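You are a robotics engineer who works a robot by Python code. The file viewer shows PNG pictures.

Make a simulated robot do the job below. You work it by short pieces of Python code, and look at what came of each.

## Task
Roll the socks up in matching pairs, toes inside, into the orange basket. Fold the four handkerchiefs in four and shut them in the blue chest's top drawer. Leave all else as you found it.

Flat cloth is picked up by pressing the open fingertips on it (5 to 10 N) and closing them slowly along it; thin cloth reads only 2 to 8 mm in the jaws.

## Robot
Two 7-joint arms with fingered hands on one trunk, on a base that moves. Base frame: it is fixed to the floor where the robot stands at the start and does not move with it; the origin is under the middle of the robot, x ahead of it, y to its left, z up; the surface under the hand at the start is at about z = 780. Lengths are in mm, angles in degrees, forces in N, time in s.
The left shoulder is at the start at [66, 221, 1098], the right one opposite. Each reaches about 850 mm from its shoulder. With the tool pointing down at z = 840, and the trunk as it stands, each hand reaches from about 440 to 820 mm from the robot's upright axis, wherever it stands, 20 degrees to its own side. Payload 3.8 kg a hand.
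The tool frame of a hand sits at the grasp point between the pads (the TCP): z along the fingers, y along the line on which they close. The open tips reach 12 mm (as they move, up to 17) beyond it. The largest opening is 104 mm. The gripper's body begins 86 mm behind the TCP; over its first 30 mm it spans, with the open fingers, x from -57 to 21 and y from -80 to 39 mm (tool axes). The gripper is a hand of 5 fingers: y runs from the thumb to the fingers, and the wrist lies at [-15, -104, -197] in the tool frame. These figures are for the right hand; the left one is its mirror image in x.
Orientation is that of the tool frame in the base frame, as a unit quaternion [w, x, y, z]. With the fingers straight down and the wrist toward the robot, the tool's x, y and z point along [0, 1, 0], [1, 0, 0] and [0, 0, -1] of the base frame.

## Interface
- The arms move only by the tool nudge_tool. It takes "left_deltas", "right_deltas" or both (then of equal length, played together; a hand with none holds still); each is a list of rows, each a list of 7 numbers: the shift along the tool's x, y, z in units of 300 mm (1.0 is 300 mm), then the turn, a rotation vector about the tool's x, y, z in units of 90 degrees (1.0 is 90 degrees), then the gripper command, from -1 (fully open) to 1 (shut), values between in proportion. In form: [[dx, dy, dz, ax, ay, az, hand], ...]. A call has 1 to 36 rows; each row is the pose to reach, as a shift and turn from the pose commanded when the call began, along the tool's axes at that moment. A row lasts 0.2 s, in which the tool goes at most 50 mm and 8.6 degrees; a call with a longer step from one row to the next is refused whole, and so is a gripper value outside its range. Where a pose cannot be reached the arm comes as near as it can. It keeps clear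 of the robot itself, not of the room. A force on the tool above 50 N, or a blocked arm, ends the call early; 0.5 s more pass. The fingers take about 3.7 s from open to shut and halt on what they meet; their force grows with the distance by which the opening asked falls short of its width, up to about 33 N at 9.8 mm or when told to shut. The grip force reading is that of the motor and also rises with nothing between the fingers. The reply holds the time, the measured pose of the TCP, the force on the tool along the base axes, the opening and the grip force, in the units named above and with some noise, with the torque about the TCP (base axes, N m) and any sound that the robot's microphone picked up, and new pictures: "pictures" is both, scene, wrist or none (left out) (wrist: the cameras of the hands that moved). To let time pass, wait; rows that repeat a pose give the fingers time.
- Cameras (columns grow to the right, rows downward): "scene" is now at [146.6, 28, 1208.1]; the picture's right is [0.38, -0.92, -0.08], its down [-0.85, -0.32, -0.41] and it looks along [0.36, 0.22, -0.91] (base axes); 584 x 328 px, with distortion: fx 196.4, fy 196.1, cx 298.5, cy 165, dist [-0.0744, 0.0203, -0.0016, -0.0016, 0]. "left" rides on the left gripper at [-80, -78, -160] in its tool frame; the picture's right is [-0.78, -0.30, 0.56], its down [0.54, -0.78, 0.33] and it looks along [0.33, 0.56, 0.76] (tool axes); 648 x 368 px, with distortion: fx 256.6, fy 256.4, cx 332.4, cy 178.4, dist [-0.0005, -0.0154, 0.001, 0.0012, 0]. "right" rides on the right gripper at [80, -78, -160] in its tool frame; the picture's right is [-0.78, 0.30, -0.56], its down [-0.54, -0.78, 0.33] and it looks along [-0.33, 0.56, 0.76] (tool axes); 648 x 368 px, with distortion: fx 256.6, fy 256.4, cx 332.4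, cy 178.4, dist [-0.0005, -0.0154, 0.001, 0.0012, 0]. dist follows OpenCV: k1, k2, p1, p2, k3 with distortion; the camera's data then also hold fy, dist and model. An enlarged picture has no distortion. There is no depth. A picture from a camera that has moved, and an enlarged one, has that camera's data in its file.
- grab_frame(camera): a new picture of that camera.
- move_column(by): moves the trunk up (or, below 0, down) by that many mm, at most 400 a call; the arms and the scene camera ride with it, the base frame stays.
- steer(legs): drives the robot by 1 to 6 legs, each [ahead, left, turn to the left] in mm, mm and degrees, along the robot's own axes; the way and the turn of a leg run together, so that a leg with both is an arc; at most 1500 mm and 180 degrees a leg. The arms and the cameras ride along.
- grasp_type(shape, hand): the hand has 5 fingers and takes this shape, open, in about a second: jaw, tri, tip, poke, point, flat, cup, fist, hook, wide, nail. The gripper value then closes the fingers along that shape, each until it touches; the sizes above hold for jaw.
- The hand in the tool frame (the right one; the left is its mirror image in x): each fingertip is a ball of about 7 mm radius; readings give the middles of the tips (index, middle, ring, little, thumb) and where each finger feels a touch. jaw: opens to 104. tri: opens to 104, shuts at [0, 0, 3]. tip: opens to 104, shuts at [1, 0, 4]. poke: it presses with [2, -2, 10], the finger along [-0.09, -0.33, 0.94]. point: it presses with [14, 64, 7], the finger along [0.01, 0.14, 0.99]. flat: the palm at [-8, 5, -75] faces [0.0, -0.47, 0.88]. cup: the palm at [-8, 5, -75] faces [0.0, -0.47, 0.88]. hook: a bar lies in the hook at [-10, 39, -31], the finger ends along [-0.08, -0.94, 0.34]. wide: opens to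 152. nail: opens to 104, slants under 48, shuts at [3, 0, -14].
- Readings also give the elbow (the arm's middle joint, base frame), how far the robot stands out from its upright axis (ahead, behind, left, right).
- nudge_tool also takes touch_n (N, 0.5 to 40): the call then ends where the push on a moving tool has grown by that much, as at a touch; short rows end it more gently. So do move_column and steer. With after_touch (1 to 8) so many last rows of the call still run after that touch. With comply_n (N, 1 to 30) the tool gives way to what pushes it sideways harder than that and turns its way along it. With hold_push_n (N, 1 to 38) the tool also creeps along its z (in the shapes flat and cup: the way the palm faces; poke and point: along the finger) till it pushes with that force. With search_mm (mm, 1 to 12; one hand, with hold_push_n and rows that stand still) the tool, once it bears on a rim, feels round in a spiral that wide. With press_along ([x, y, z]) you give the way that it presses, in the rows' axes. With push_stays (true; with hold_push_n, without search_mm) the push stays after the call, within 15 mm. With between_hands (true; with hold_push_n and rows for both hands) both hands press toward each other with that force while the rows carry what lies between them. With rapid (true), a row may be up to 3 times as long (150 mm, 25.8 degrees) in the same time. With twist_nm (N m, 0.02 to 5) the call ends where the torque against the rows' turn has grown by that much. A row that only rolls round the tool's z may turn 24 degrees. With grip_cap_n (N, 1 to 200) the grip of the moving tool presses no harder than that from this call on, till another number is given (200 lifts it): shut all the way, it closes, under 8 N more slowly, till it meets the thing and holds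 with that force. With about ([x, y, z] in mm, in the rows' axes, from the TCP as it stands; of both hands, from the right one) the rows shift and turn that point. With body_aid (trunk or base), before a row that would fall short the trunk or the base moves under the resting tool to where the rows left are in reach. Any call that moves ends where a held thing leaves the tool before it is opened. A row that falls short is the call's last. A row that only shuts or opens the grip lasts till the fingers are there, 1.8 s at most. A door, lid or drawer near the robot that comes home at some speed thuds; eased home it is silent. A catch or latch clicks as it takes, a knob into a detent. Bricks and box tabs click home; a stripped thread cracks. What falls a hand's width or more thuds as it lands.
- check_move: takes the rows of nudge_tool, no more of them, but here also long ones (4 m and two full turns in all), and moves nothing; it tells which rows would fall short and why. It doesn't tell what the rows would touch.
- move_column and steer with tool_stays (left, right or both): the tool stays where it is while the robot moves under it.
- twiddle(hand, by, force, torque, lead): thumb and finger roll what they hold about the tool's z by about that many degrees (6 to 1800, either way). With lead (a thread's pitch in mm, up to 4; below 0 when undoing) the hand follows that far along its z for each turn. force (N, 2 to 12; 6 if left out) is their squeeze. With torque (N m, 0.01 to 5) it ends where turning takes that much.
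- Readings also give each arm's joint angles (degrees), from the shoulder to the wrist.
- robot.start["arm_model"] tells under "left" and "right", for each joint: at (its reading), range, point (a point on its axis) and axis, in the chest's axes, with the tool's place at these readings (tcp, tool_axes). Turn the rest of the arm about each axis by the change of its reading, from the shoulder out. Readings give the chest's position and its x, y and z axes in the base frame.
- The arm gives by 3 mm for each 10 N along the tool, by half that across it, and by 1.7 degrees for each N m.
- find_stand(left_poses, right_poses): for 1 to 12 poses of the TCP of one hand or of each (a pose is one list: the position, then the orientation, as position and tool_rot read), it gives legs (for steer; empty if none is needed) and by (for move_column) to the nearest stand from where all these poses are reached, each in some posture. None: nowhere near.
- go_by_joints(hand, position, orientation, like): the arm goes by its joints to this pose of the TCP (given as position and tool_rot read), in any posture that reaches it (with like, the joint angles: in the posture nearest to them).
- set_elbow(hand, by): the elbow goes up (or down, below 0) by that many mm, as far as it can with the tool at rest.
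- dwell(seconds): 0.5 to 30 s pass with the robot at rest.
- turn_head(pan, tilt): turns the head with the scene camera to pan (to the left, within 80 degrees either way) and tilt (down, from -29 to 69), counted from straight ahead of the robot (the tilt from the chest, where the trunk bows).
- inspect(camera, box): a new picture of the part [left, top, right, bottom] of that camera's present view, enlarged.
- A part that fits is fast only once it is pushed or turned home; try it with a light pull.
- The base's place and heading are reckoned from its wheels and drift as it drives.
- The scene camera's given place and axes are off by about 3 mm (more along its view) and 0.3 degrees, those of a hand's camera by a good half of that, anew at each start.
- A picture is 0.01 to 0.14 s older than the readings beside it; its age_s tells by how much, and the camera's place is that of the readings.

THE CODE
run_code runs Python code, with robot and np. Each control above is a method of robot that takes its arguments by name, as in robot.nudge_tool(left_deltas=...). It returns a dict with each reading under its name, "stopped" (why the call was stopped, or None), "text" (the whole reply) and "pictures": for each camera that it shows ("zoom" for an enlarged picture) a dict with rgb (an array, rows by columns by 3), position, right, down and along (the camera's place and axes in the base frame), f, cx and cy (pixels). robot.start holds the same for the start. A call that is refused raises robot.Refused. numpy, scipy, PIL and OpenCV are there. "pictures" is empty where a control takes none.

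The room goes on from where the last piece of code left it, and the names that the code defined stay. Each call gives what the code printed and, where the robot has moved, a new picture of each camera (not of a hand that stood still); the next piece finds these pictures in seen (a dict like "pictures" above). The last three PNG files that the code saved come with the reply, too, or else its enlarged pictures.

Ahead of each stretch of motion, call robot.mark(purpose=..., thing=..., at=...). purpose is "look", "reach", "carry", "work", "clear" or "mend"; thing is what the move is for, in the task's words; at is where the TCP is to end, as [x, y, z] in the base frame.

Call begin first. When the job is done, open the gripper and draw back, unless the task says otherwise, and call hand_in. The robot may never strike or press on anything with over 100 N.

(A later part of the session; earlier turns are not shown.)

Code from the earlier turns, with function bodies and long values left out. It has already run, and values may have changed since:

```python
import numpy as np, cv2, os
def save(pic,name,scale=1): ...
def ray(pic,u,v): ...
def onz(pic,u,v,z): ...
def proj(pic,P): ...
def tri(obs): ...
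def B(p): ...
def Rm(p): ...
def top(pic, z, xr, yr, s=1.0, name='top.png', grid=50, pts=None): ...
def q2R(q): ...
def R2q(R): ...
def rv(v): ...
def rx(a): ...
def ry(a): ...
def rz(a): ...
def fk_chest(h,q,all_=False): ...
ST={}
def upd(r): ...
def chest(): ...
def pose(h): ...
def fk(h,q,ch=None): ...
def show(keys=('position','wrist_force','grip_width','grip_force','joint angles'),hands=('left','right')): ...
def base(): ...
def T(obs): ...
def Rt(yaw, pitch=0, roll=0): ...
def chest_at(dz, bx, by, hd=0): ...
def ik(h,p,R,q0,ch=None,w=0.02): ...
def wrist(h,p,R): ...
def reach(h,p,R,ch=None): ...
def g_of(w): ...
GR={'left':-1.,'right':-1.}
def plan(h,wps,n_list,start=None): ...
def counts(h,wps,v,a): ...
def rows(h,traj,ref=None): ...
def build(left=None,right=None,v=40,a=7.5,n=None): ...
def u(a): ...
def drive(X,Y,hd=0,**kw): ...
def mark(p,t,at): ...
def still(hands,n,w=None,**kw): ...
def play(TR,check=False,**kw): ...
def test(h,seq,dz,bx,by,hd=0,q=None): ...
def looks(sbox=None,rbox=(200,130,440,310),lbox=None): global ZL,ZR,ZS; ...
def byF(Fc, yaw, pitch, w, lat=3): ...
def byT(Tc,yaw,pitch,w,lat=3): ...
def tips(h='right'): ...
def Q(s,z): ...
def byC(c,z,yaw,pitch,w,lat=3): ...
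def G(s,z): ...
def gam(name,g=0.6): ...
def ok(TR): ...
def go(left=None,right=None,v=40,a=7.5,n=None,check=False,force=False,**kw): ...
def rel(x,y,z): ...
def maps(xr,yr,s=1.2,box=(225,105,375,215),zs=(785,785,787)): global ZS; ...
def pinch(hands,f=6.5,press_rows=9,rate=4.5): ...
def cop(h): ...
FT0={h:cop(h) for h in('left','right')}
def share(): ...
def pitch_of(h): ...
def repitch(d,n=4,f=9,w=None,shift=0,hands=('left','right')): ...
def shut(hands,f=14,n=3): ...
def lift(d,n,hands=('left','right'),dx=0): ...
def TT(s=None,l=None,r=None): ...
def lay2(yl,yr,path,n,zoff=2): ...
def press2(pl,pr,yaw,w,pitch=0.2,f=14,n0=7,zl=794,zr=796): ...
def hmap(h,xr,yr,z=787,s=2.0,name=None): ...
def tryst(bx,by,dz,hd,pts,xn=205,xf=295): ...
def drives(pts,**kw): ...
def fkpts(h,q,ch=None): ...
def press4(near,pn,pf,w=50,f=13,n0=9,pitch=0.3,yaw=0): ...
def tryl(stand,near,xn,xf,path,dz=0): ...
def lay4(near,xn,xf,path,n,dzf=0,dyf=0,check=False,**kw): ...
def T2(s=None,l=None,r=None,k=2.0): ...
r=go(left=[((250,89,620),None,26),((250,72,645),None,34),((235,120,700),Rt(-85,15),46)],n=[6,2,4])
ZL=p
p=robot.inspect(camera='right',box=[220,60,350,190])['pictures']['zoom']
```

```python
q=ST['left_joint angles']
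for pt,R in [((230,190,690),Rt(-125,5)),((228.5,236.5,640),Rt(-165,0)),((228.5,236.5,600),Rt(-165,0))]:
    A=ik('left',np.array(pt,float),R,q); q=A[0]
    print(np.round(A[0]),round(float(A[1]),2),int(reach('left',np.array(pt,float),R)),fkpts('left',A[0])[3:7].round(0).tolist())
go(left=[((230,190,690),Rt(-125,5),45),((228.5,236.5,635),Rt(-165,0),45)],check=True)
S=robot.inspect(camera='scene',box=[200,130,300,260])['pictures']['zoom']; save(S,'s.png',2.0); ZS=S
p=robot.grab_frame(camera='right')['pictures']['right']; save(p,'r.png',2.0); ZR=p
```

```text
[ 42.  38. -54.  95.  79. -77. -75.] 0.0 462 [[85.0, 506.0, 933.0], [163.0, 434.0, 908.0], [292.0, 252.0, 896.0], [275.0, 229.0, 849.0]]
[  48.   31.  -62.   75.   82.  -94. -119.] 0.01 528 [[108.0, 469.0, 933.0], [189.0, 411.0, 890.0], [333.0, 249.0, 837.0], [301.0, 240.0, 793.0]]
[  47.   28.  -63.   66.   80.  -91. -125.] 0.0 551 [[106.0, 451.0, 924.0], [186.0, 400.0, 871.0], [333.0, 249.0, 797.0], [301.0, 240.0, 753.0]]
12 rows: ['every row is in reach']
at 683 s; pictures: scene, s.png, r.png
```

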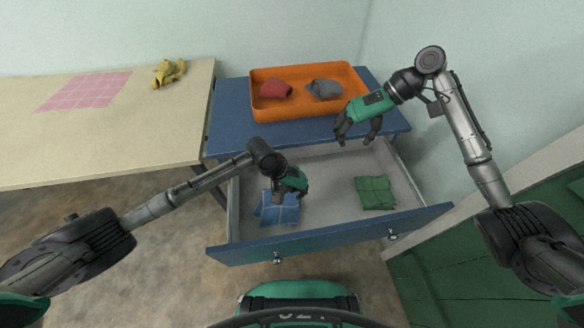

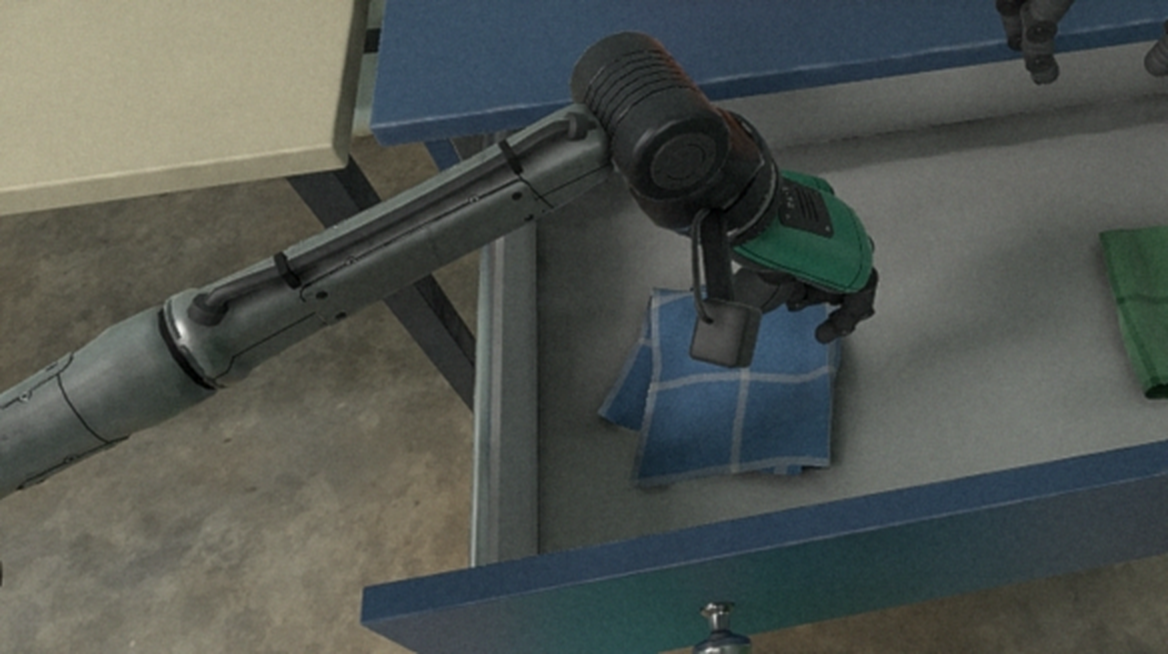

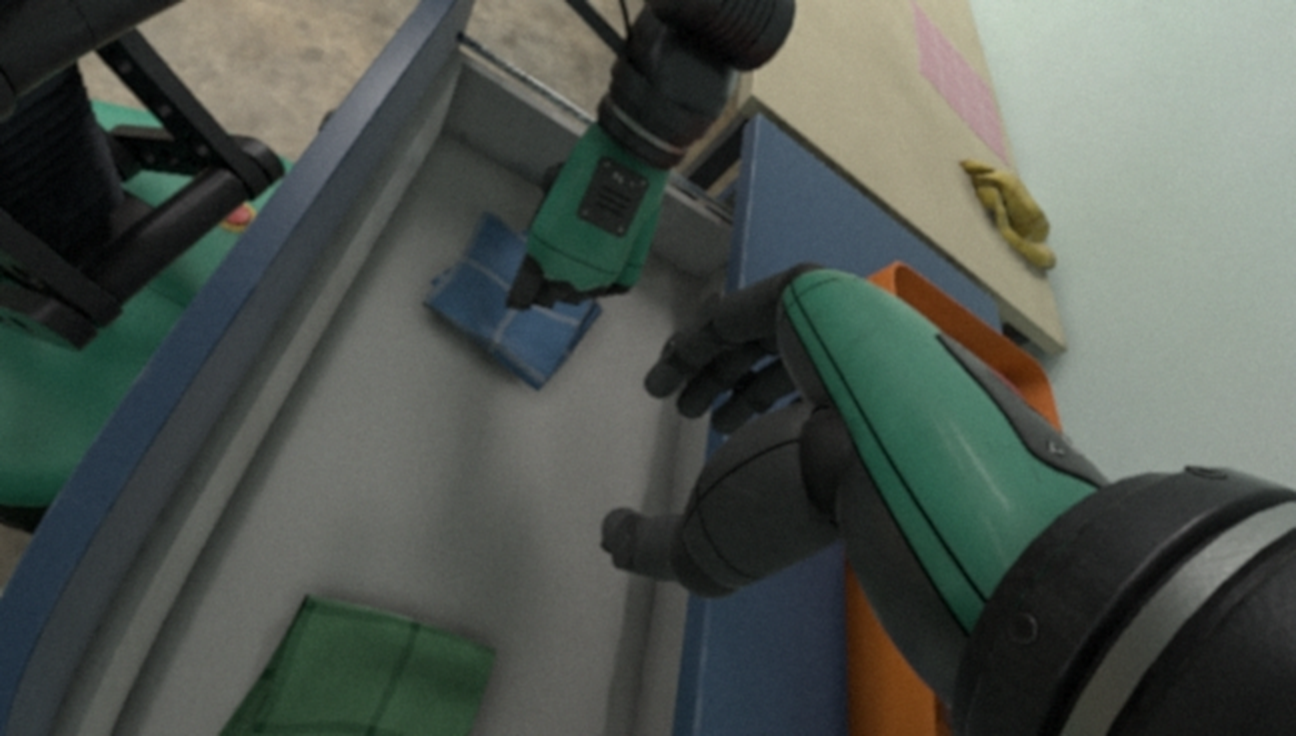

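```python
mark('mend','blue handkerchief: bring the stray corner in',(190,246,600))
r=go(left=[((262,160,660),Rt(-95,4),16),((262,160,604),None,16)],n=[5,4],grip_cap_n=200); print(r['stopped'])
r=still(['left'],2,hold_push_n=3); print(r['stopped']); show(hands=('left',))
z=pose('left')[0][2]
r=go(left=[((226,168,z),None,16)],n=[3],hold_push_n=3); print(r['stopped'])
r=go(left=[((226,168,z+45),None,16)],n=[3]); print(r['stopped'])
r=go(left=[((215,215,675),Rt(-130,0),45),((193,244,640),Rt(-165,0),45)],n=[5,5]); print(r['stopped']); show(hands=('left',)); FT0['left']=cop('left')
p=robot.inspect(camera='left',box=[230,130,480,368])['pictures']['zoom']; save(p,'l.png',1.6); gam('l.png',0.6); ZL=p
top(ZL,591,(120,300),(130,300),4,'a.png',20); gam('a.png',0.7)
p=robot.inspect(camera='right',box=[190,60,340,210])['pictures']['zoom']; save(p,'r.png',1.8); gam('r.png',0.6); ZR=p
```

```text
>> ['stops so far: 1']
None
  >> ['stops so far: 1']
None
t 686.5 stopped None base [-184.1  164.3  -10.7] chest [-168.4  165.3 1136.1] tilt 9.2 travel [-210.0, 247.0]
left [262.  159.7 604.2] z [0.01, 0.07, -1.0] y [-0.08, -0.99, -0.07] F [-1.  -0.1  4.1] w 14.8 gf 0.0 q [37.8, 32.2, -57.6, 81.8, 70.0, -53.8, -55.6]
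  >> ['stops so far: 1']
None
  >> ['stops so far: 1']
None
  >> ['stops so far: 1']
None
t 691.1 stopped None base [-184.1  164.3  -10.7] chest [-167.9  165.2 1136.1] tilt 9.2 travel [-210.0, 247.0]
left [193.7 243.6 640. ] z [-0.0, -0.0, -1.0] y [-0.97, -0.25, 0.01] F [-0.  -0.6  0.6] w 44.7 gf 0.1 q [45.5, 36.8, -64.8, 84.4, 84.2, -91.0, -115.6]
at 691 s; pictures: scene, left, l.png, a.png, r.png
```

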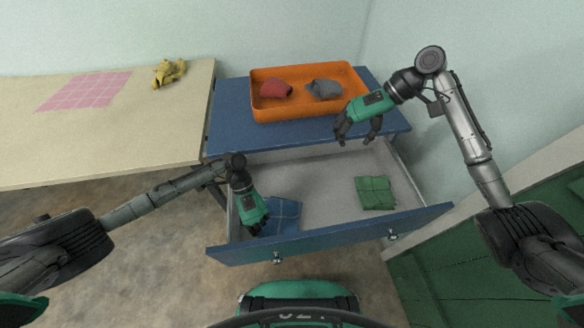

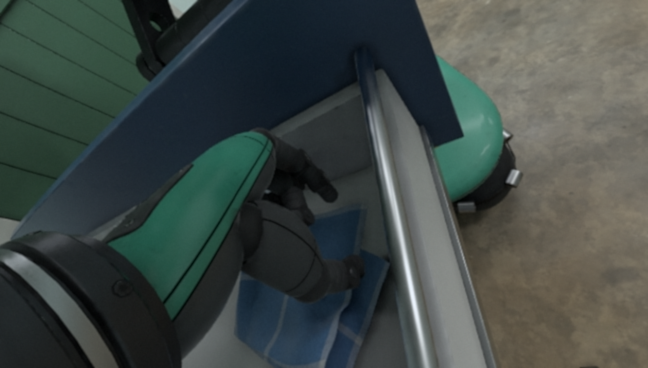

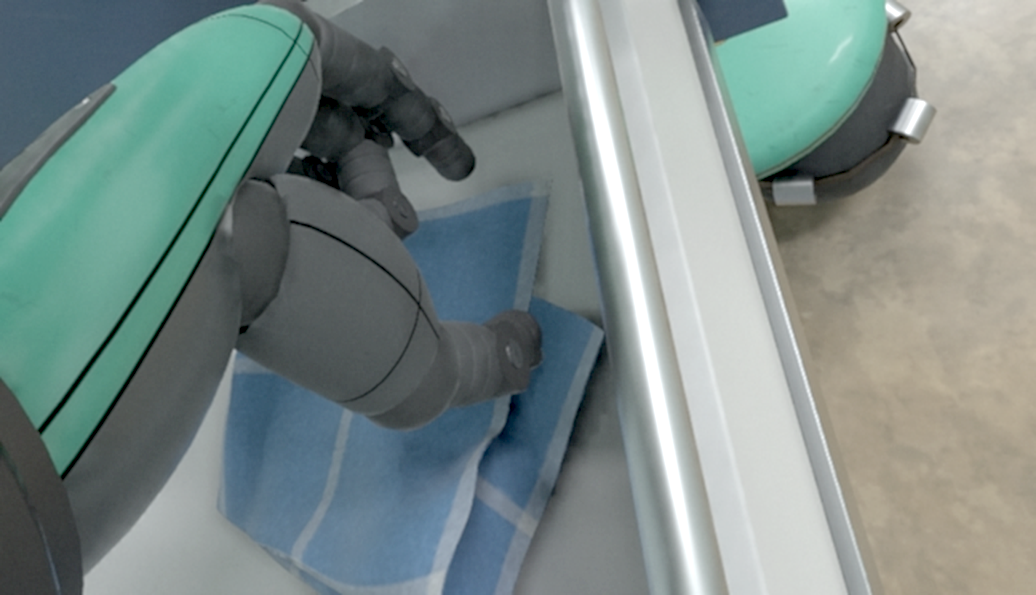

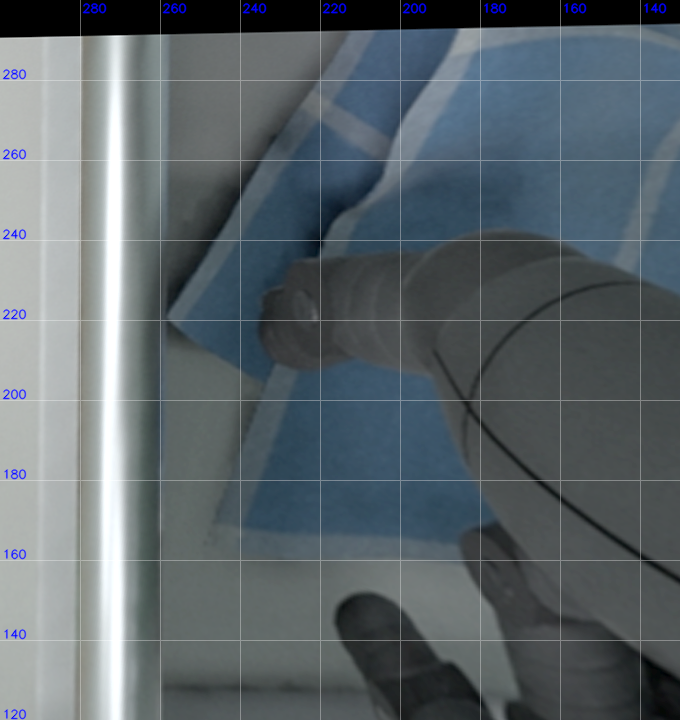

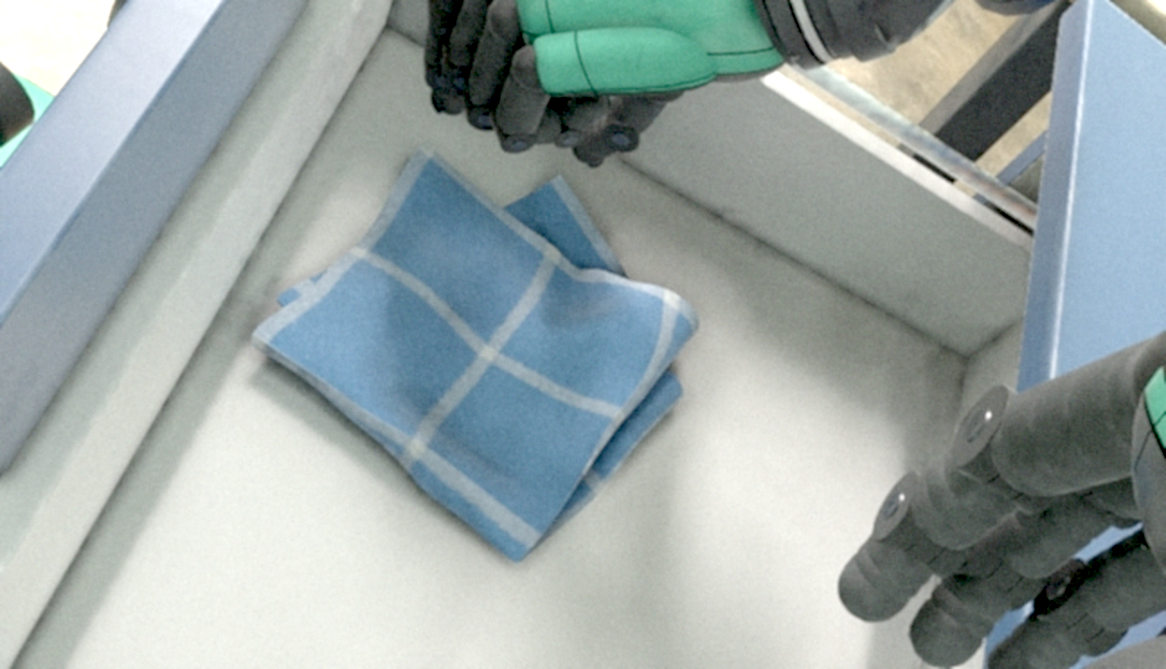

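```python
r=go(left=[((196,243,625),Rt(-174,0.3),42),((196,243,603),None,42)],n=[2,3]); print(r['stopped'])
r=still(['left'],5,hold_push_n=9); print(r['stopped']); share(); show(hands=('left',)); print(tips('left')[[0,4]])
p=robot.inspect(camera='left',box=[260,130,440,330])['pictures']['zoom']; save(p,'l.png',1.6); gam('l.png',0.6); ZL=p
```

```text
>> ['stops so far: 1']
None
  >> ['left_touch: [[-2.4, 29.7, 11.9], -, -, -, -]', 'stops so far: 1']
None
left [195.4 242.8 600. ] Fz 8.2 CoP tool x,y [ 3.5 12.5] tips z [596.1 647.9 655.3 596.6]
t 694.0 stopped None base [-184.1  164.3  -10.7] chest [-168.5  165.1 1136.1] tilt 9.2 travel [-210.0, 247.0]
left [195.4 242.8 600. ] z [0.0, 0.0, -1.0] y [-0.99, -0.11, -0.0] F [-0.4 -0.3  8.8] w 42.7 gf 0.1 q [46.2, 30.9, -68.4, 74.7, 80.1, -91.3, -125.8]
[[167.8 239.6 596.1]
 [224.2 246.  596.6]]
at 694 s; pictures: scene, left, l.png
```

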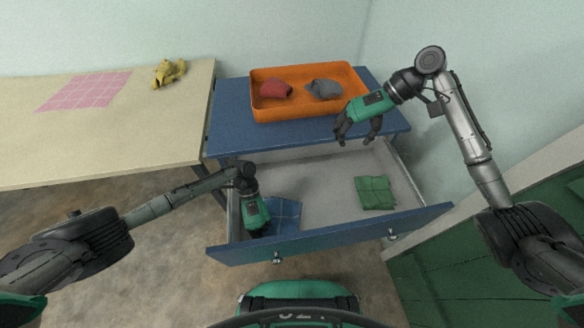

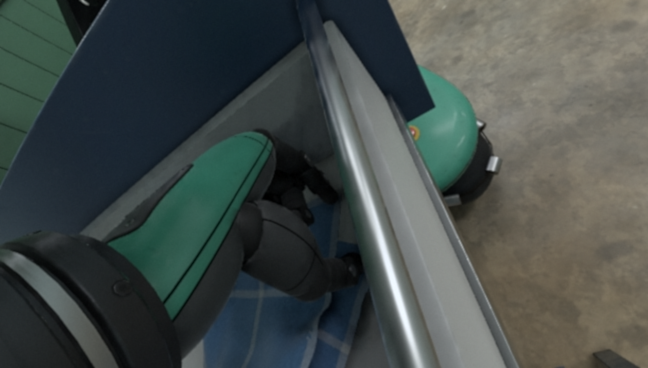

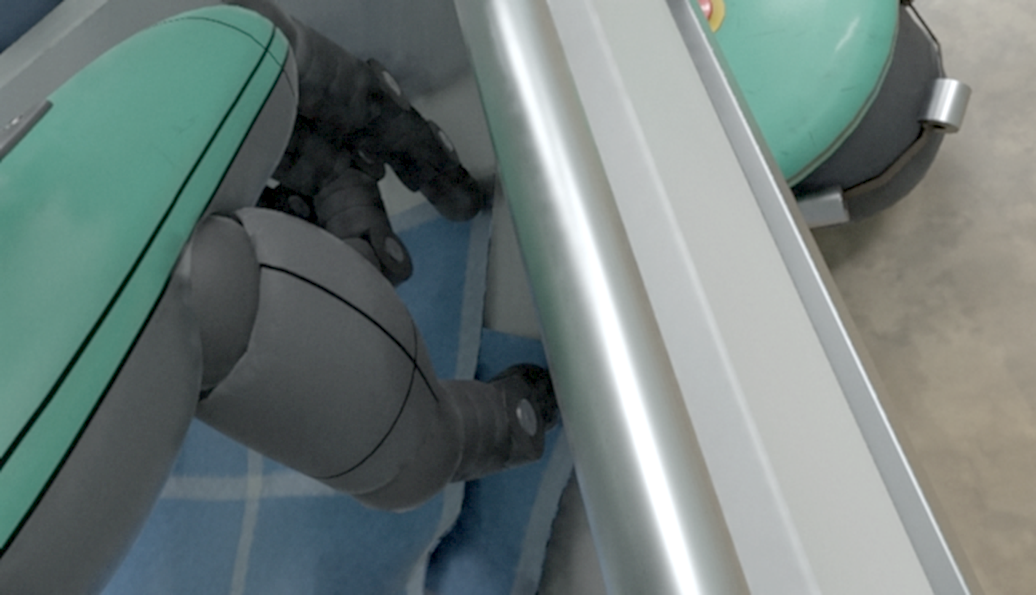

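```python
show()
print(GR)
```

```text
t 694.0 stopped None base [-184.1  164.3  -10.7] chest [-168.5  165.1 1136.1] tilt 9.2 travel [-210.0, 247.0]
left [195.4 242.8 600. ] z [0.0, 0.0, -1.0] y [-0.99, -0.11, -0.0] F [-0.4 -0.3  8.8] w 42.7 gf 0.1 q [46.2, 30.9, -68.4, 74.7, 80.1, -91.3, -125.8]
right [269.1 -60.3 879.8] z [0.0, 0.01, -1.0] y [0.17, 0.98, 0.01] F [0.3 0.9 0.5] w 43.5 gf 0.0 q [45.1, 30.2, -21.9, 97.9, 76.5, -98.9, -53.1]
{'left': 0.1923076923076923, 'right': 0.11538461538461542}
at 694 s; pictures: none, as the robot has not moved
```

```python
mark('work','blue handkerchief corners',(195,243,600))
r=still(['left'],5,w=14,hold_push_n=9); print(r['stopped']); show(hands=['left'])
looks(rbox=None,lbox=(200,130,460,330))
```

```text
>> ['left_touch: [[-2.6, 15.8, 11.6], -, -, -, [-3.0, -19.8, 13.5]]', 'stops so far: 1', 'stopped in row 5 (left hand): the held thing left the tool; the commanded pose is now the measured one']
stopped in row 5 (left hand): the held thing left the tool; the commanded pose is now the measured one
t 696.4 stopped stopped in row 5 (left hand): the held thing left the tool; the commanded pose is now the measured one base [-184.1  164.3  -10.7] chest [-168.6  165.1 1136.1] tilt 9.2 travel [-210.0, 247.0]
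left [196.4 242.4 600.4] z [0.01, 0.0, -1.0] y [-0.99, -0.11, -0.01] F [-0.4 -0.4  8.2] w 12.5 gf 0.0 q [46.3, 30.9, -68.3, 74.8, 79.8, -91.2, -125.6]
at 696 s; pictures: scene, left, l.png
```

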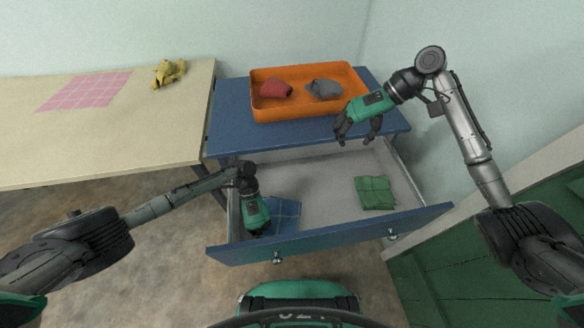

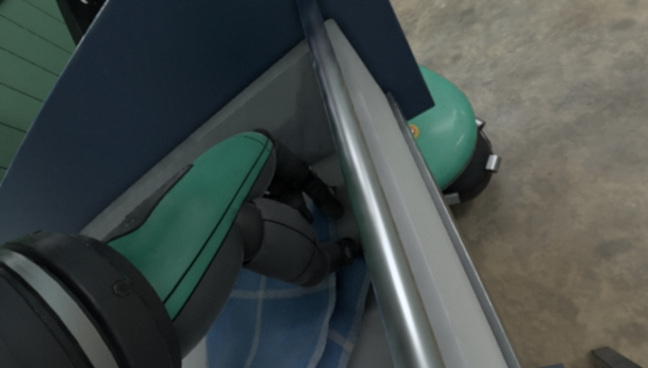

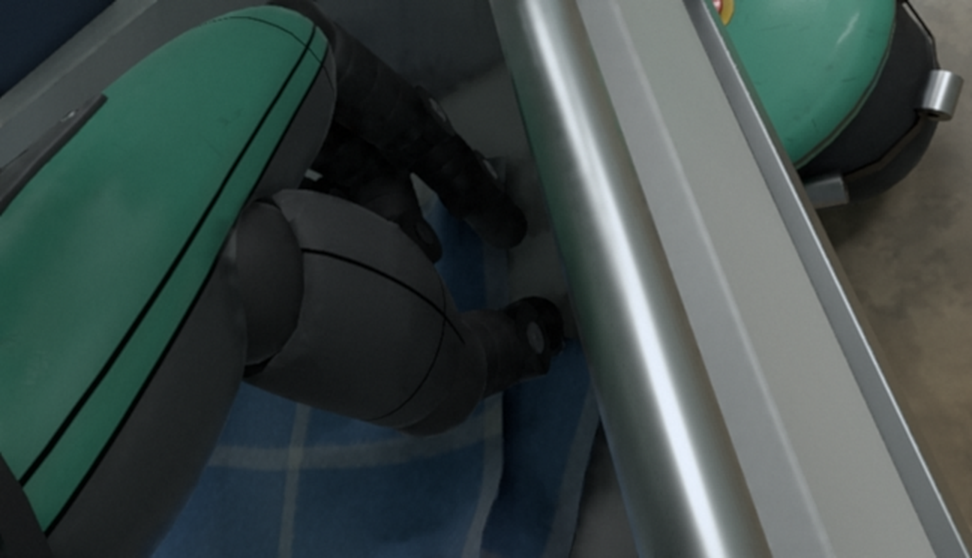

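```python
looks(rbox=None,lbox=(280,160,400,300)); gam('l.png',0.5)
print(tips('left'))
```

```text
[[182.1 241.6 596. ]
 [201.5 235.  650.2]
 [205.  218.1 658.2]
 [207.8 205.3 663.8]
 [212.3 243.9 596.6]]
at 697 s; pictures: l.png
```

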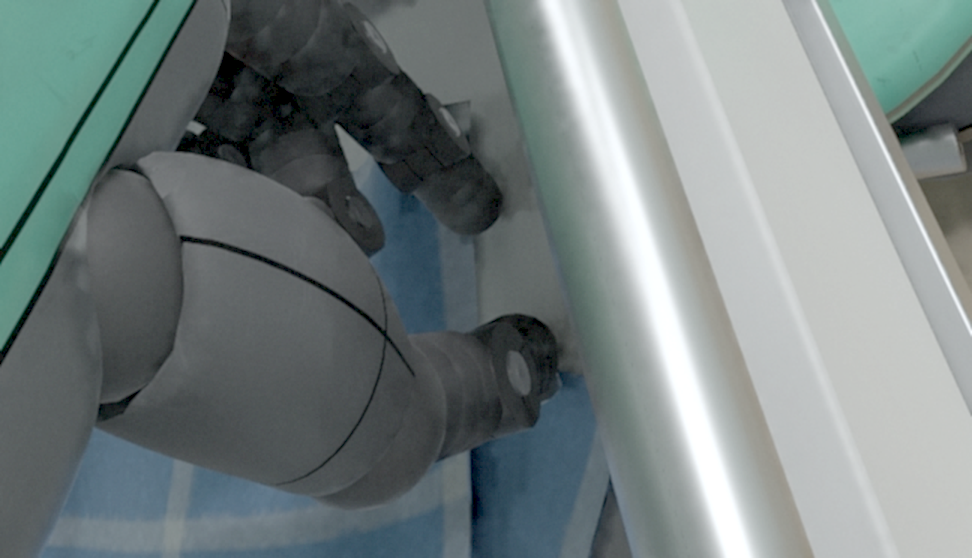

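```python
GR['left']=g_of(ST['left_grip_width'])
mark('clear','blue handkerchief',(215,200,720))
p,R=pose('left')
r=go(left=[(p+np.array([0,0,25]),None,None),((215,200,720),Rt(-160,0),None)],n=[3,4]); show(hands=['left'])
looks(sbox=(230,170,330,260),rbox=None,lbox=(150,130,450,368)); gam('l.png',0.6)
```

```text
>> ['stops so far: 1']
t 699.3 stopped None base [-184.1  164.3  -10.7] chest [-167.9  165.3 1136.1] tilt 9.2 travel [-210.0, 247.0]
left [215.4 201.7 717. ] z [0.0, 0.0, -1.0] y [-0.94, -0.34, -0.0] F [-0.4 -0.4  0.6] w 12.2 gf 0.1 q [50.4, 33.8, -59.7, 88.9, 87.0, -96.8, -102.9]
at 699 s; pictures: scene, left, s.png, l.png
```

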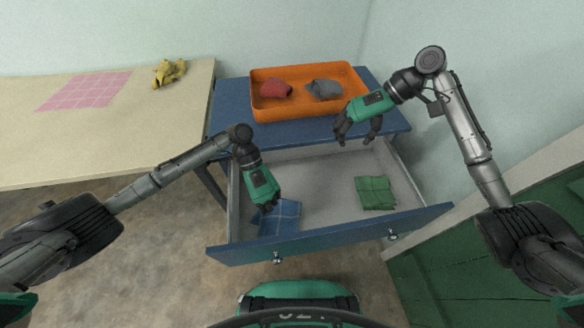

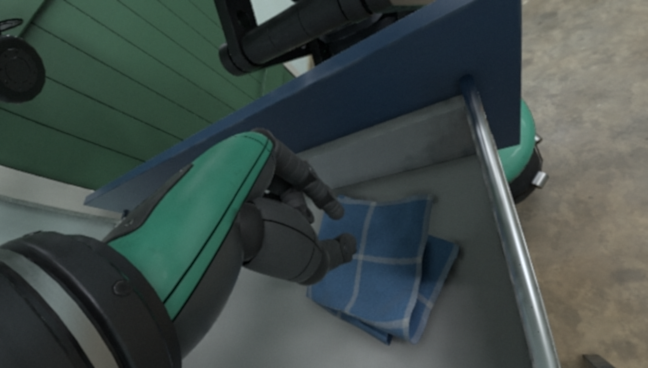

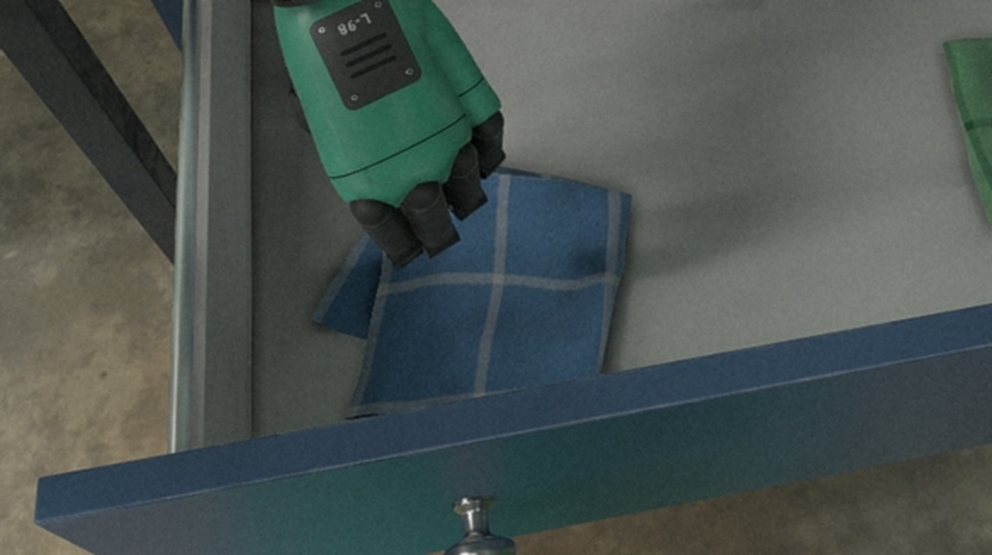

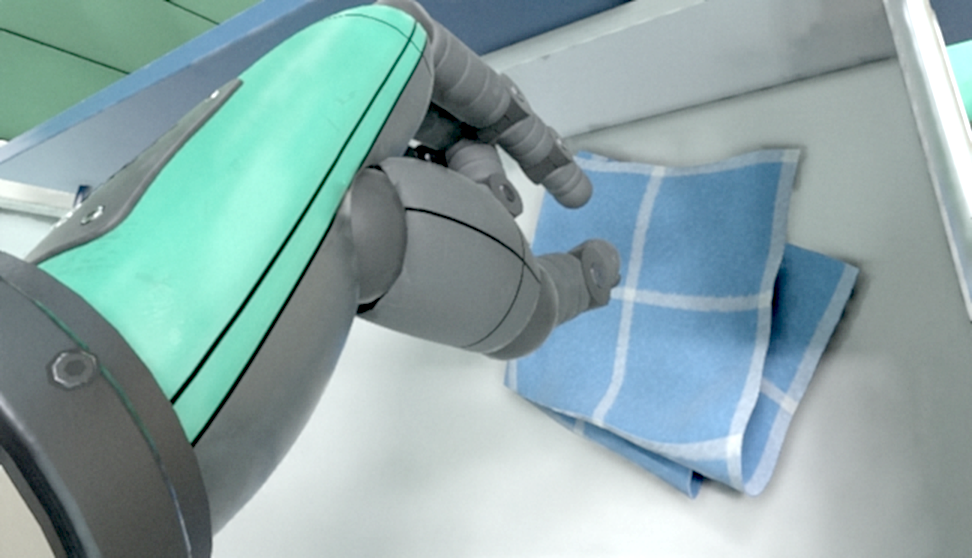

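```python
print(ZS['rgb'].shape, ZL['rgb'].shape)
ks=1168/ZS['rgb'].shape[1]*0.85
def T3(s,l): return T([(ZS,s[0]/ks,s[1]/ks),(ZL,l[0]/1.5,l[1]/1.5)])
print('A',T3((352,408),(799,150)))
print('A2',T3((345,417),(799,150)))
print('B',T3((313,321),(858,269)))
print('ridge far',T3((631,195),(505,385)))
top(ZL,592,(110,340),(60,300),3,'a.png',20); gam('a.png',0.6)
top(ZS,592,(110,340),(60,300),3,'b.png',20); gam('b.png',0.6)
```

```text
(327, 584, 3) (372, 648, 3)
A (array([165.6, 246.9, 591. ]), [2.1, 2.1])
A2 (array([163.5, 248.9, 588.6]), [0.6, 0.6])
B (array([221.2, 263.8, 587.3]), [1.1, 1.1])
ridge far (array([264.6,  69.5, 587.9]), [1.5, 1.5])
at 699 s; pictures: a.png, b.png
```

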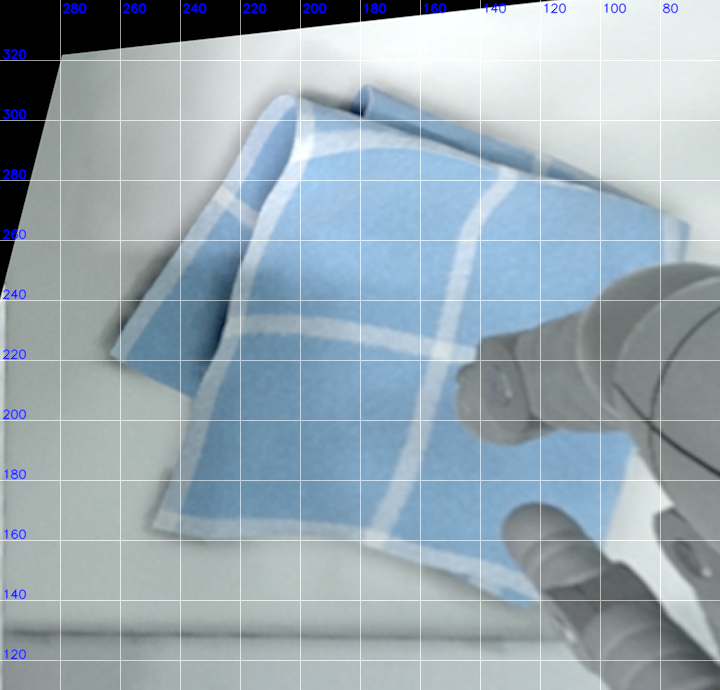

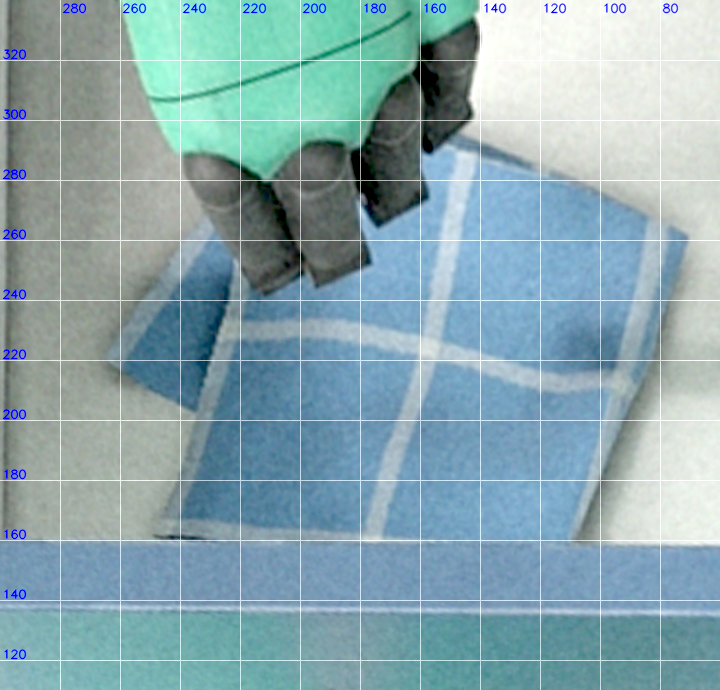

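```python
for pt in (-6,6):
    R=Rt(-160,pt); print(pt,R@np.array([0,15,4]),R@np.array([0,-15,4]),R@np.array([15,-104,-197]))
p,R=pose('left'); tl=(tips('left')-p)@R; print(tl)
```

```text
-6 [-14.4  -5.2  -2.4] [13.6  5.  -5.5] [121.7  28.3 185. ]
6 [-13.6  -5.   -5.5] [14.4  5.2 -2.4] [ 83.   14.2 206.8]
[[ -0.3  13.1   4.2]
 [  8.9  -2.3 -46.8]
 [ 25.4  -7.  -55.2]
 [ 36.1  -7.8 -61.4]
 [  0.3 -13.4   3.1]]
at 699 s; pictures: none, as the robot has not moved
```

```python
mark('reach','blue handkerchief corner',(240,254,602))
R=Rt(-165,6)
r=go(left=[((240,254,650),R,None),((240,254,606),R,None)],n=[3,3]); print(r['stopped'])
r=still(['left'],4,hold_push_n=4); print(r['stopped']); show(hands=['left']); print(tips('left')[[0,4]])
looks(rbox=None,lbox=(240,150,440,330)); gam('l.png',0.5)
```

```text
>> ['stops so far: 1']
None
  >> ['stops so far: 1']
None
t 702.1 stopped None base [-184.1  164.3  -10.7] chest [-168.3  165.2 1136.2] tilt 9.2 travel [-210.0, 247.0]
left [239.5 253.1 602.1] z [0.1, 0.02, -1.0] y [-0.96, -0.26, -0.1] F [-0.9 -0.2  3.6] w 12.3 gf 0.2 q [46.2, 31.9, -63.8, 72.6, 77.5, -87.5, -122.2]
[[227.2 250.5 596.1]
 [252.7 256.4 600.3]]
at 702 s; pictures: scene, left, l.png
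```

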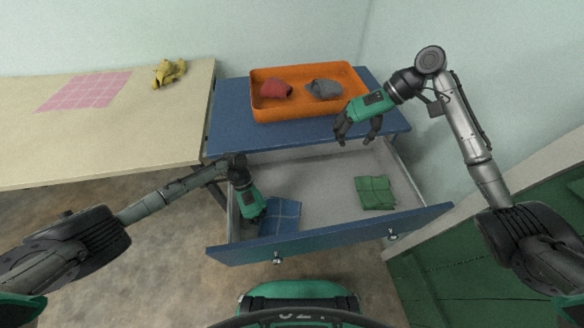

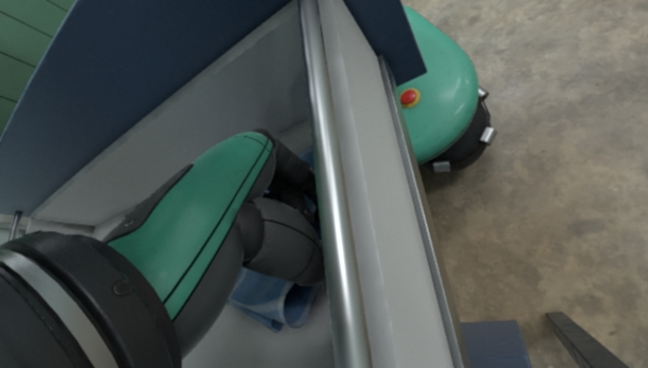

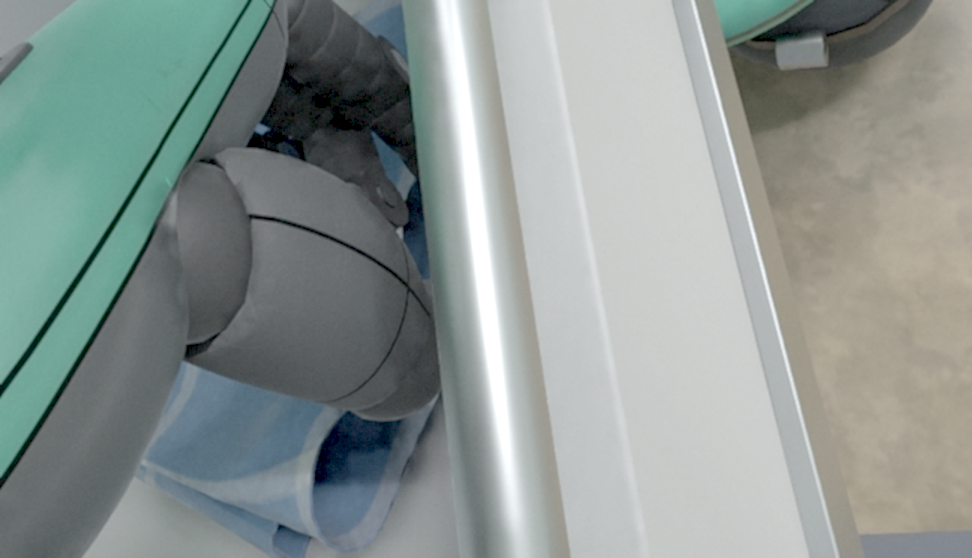

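```python
mark('work','blue handkerchief corner',(194,253,602))
p,R=pose('left')
r=go(left=[(p+np.array([-45,0,0]),None,None)],n=[7],hold_push_n=4); print(r['stopped']); show(hands=['left']); print(tips('left')[[0,4]])
looks(rbox=None,lbox=(220,150,440,350)); gam('l.png',0.5)
```

```text
>> ['left_touch: [[-2.6, 14.1, 11.9], -, -, -, -]', 'stops so far: 1']
None
t 704.0 stopped None base [-184.1  164.3  -10.7] chest [-168.3  165.2 1136.1] tilt 9.2 travel [-210.0, 247.0]
left [196.1 253.1 601.5] z [0.1, 0.02, -0.99] y [-0.96, -0.27, -0.1] F [ 1.2 -0.1  6.3] w 13.1 gf 0.1 q [41.3, 36.5, -64.1, 83.7, 76.2, -85.3, -116.5]
[[183.8 250.4 595.5]
 [209.3 256.5 599.8]]
at 704 s; pictures: scene, left, l.png
```

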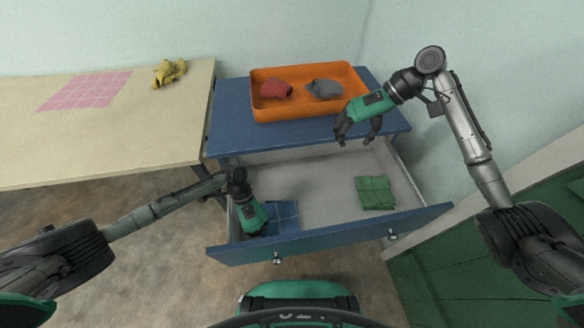

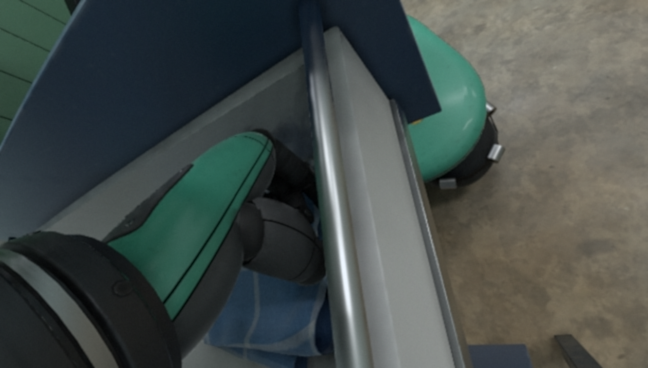

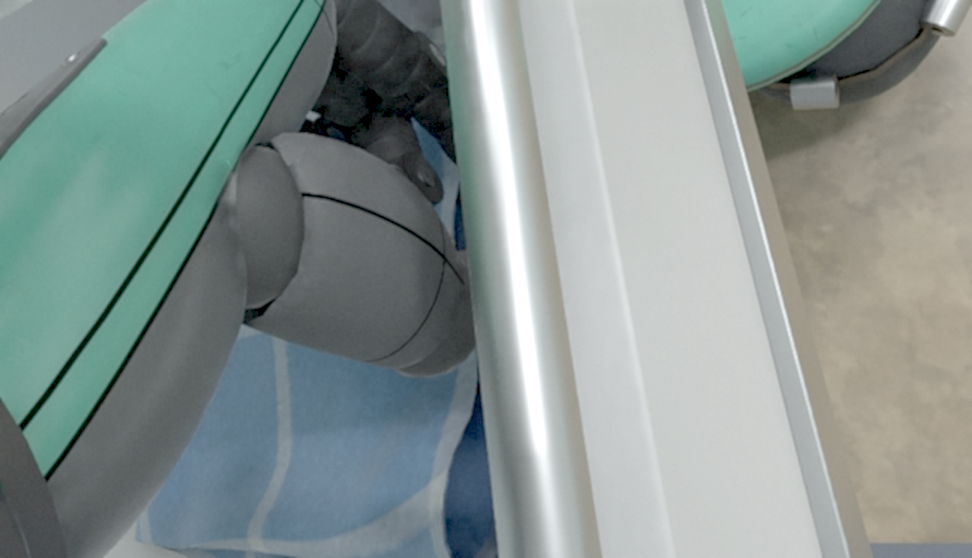

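```python
GR['left']=g_of(ST['left_grip_width'])
mark('clear','blue handkerchief',(215,200,730))
p,R=pose('left')
r=go(left=[(p+np.array([0,0,25]),None,None),((215,200,730),Rt(-160,0),None)],n=[2,4]); show(hands=['left'])
looks(sbox=(230,170,330,260),rbox=None,lbox=(150,130,450,368)); gam('l.png',0.6)
top(ZL,590,(110,340),(60,300),3,'a.png',20); gam('a.png',0.6)
```

```text
>> ['stops so far: 1']
t 705.5 stopped None base [-184.1  164.3  -10.7] chest [-167.9  165.1 1136.1] tilt 9.2 travel [-210.0, 247.0]
left [213.4 200.2 727.9] z [0.0, 0.01, -1.0] y [-0.94, -0.34, -0.0] F [-0.2 -0.3  0.2] w 14.4 gf 0.1 q [49.4, 33.6, -57.4, 90.9, 86.4, -98.6, -101.3]
at 706 s; pictures: scene, left, s.png, l.png, a.png
```

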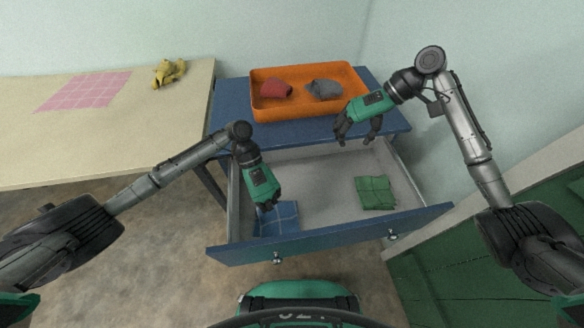

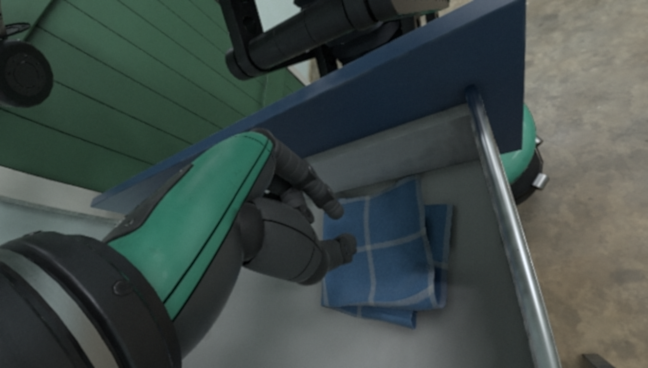

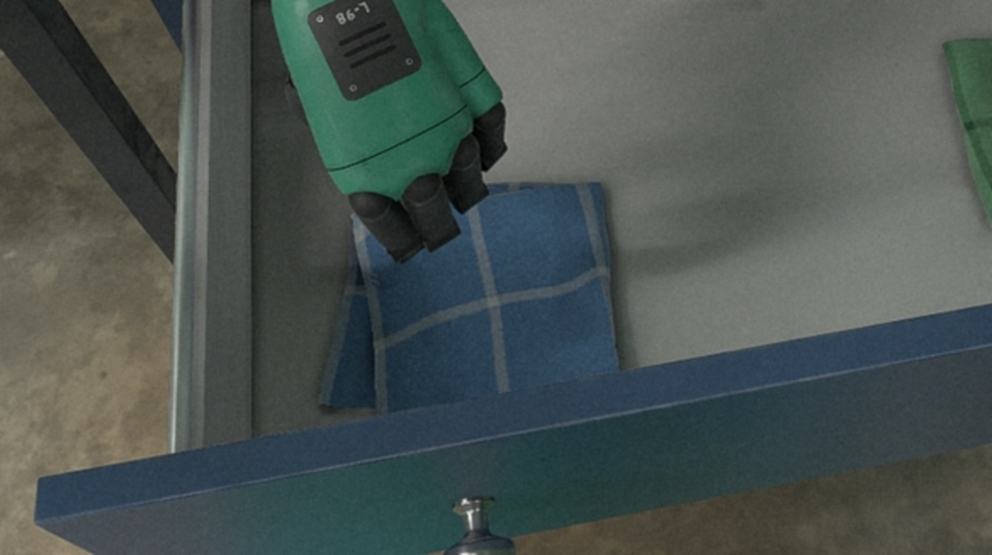

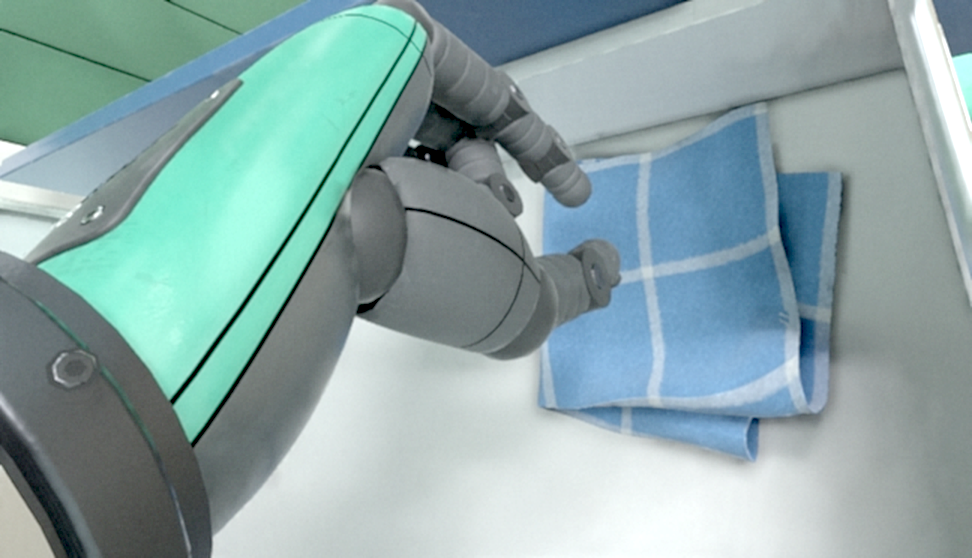

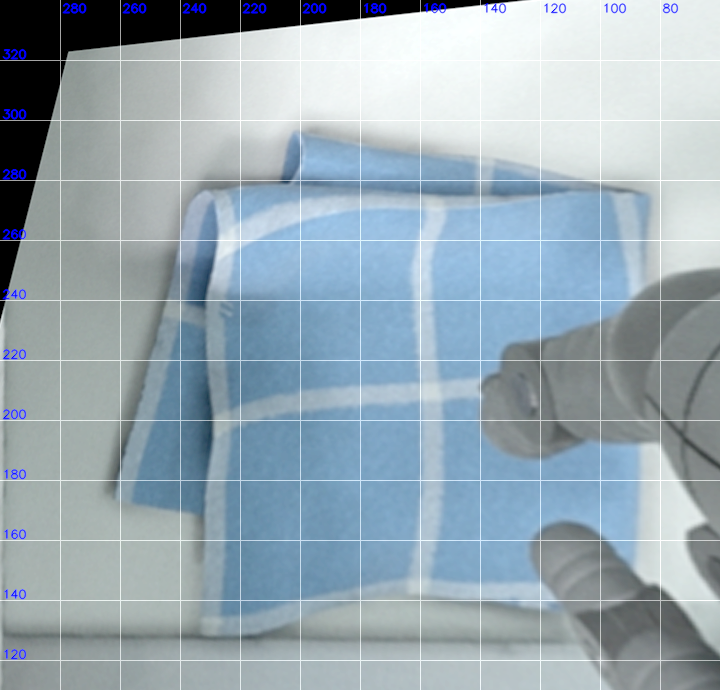

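```python
p,R=pose('left'); tl=(tips('left')-p)@R
R1=Rt(-125,15); off=R1@tl[0]; print(off, R1@tl[4], R1@np.array([15,-104,-197]),R1@np.array([-80,-78,-160]))
a0=np.array([251,213,607])-off; a1=np.array([286,221,607])-off
print(a0,a1)
mark('work','blue handkerchief fold',tuple(a1))
r=go(left=[(a0+np.array([0,0,35]),R1,None),(a0,R1,None)],n=[6,3]); print(r['stopped']); show(hands=['left']); print(tips('left')[[0,4]])
looks(sbox=(230,170,330,260),rbox=None,lbox=(220,130,460,350)); gam('l.png',0.6)
```

```text
[ -7.3 -10.4  -6.9] [ 8.1 11.1  0.5] [ 40.7  31.9 217.2] [-46.1  73.7 174.7]
[258.3 223.4 613.9] [293.3 231.4 613.9]
  >> ['stops so far: 1']
None
t 707.7 stopped None base [-184.1  164.3  -10.7] chest [-167.9  165.2 1136.1] tilt 9.2 travel [-210.0, 247.0]
left [257.9 222.6 612.4] z [0.15, 0.21, -0.97] y [-0.55, -0.79, -0.26] F [-0.1 -0.6  0.7] w 14.4 gf 0.1 q [40.3, 33.9, -57.5, 83.4, 67.0, -72.9, -79.5]
[[250.7 212.2 605.5]
 [266.  233.7 612.9]]
at 708 s; pictures: scene, left, s.png, l.png
```

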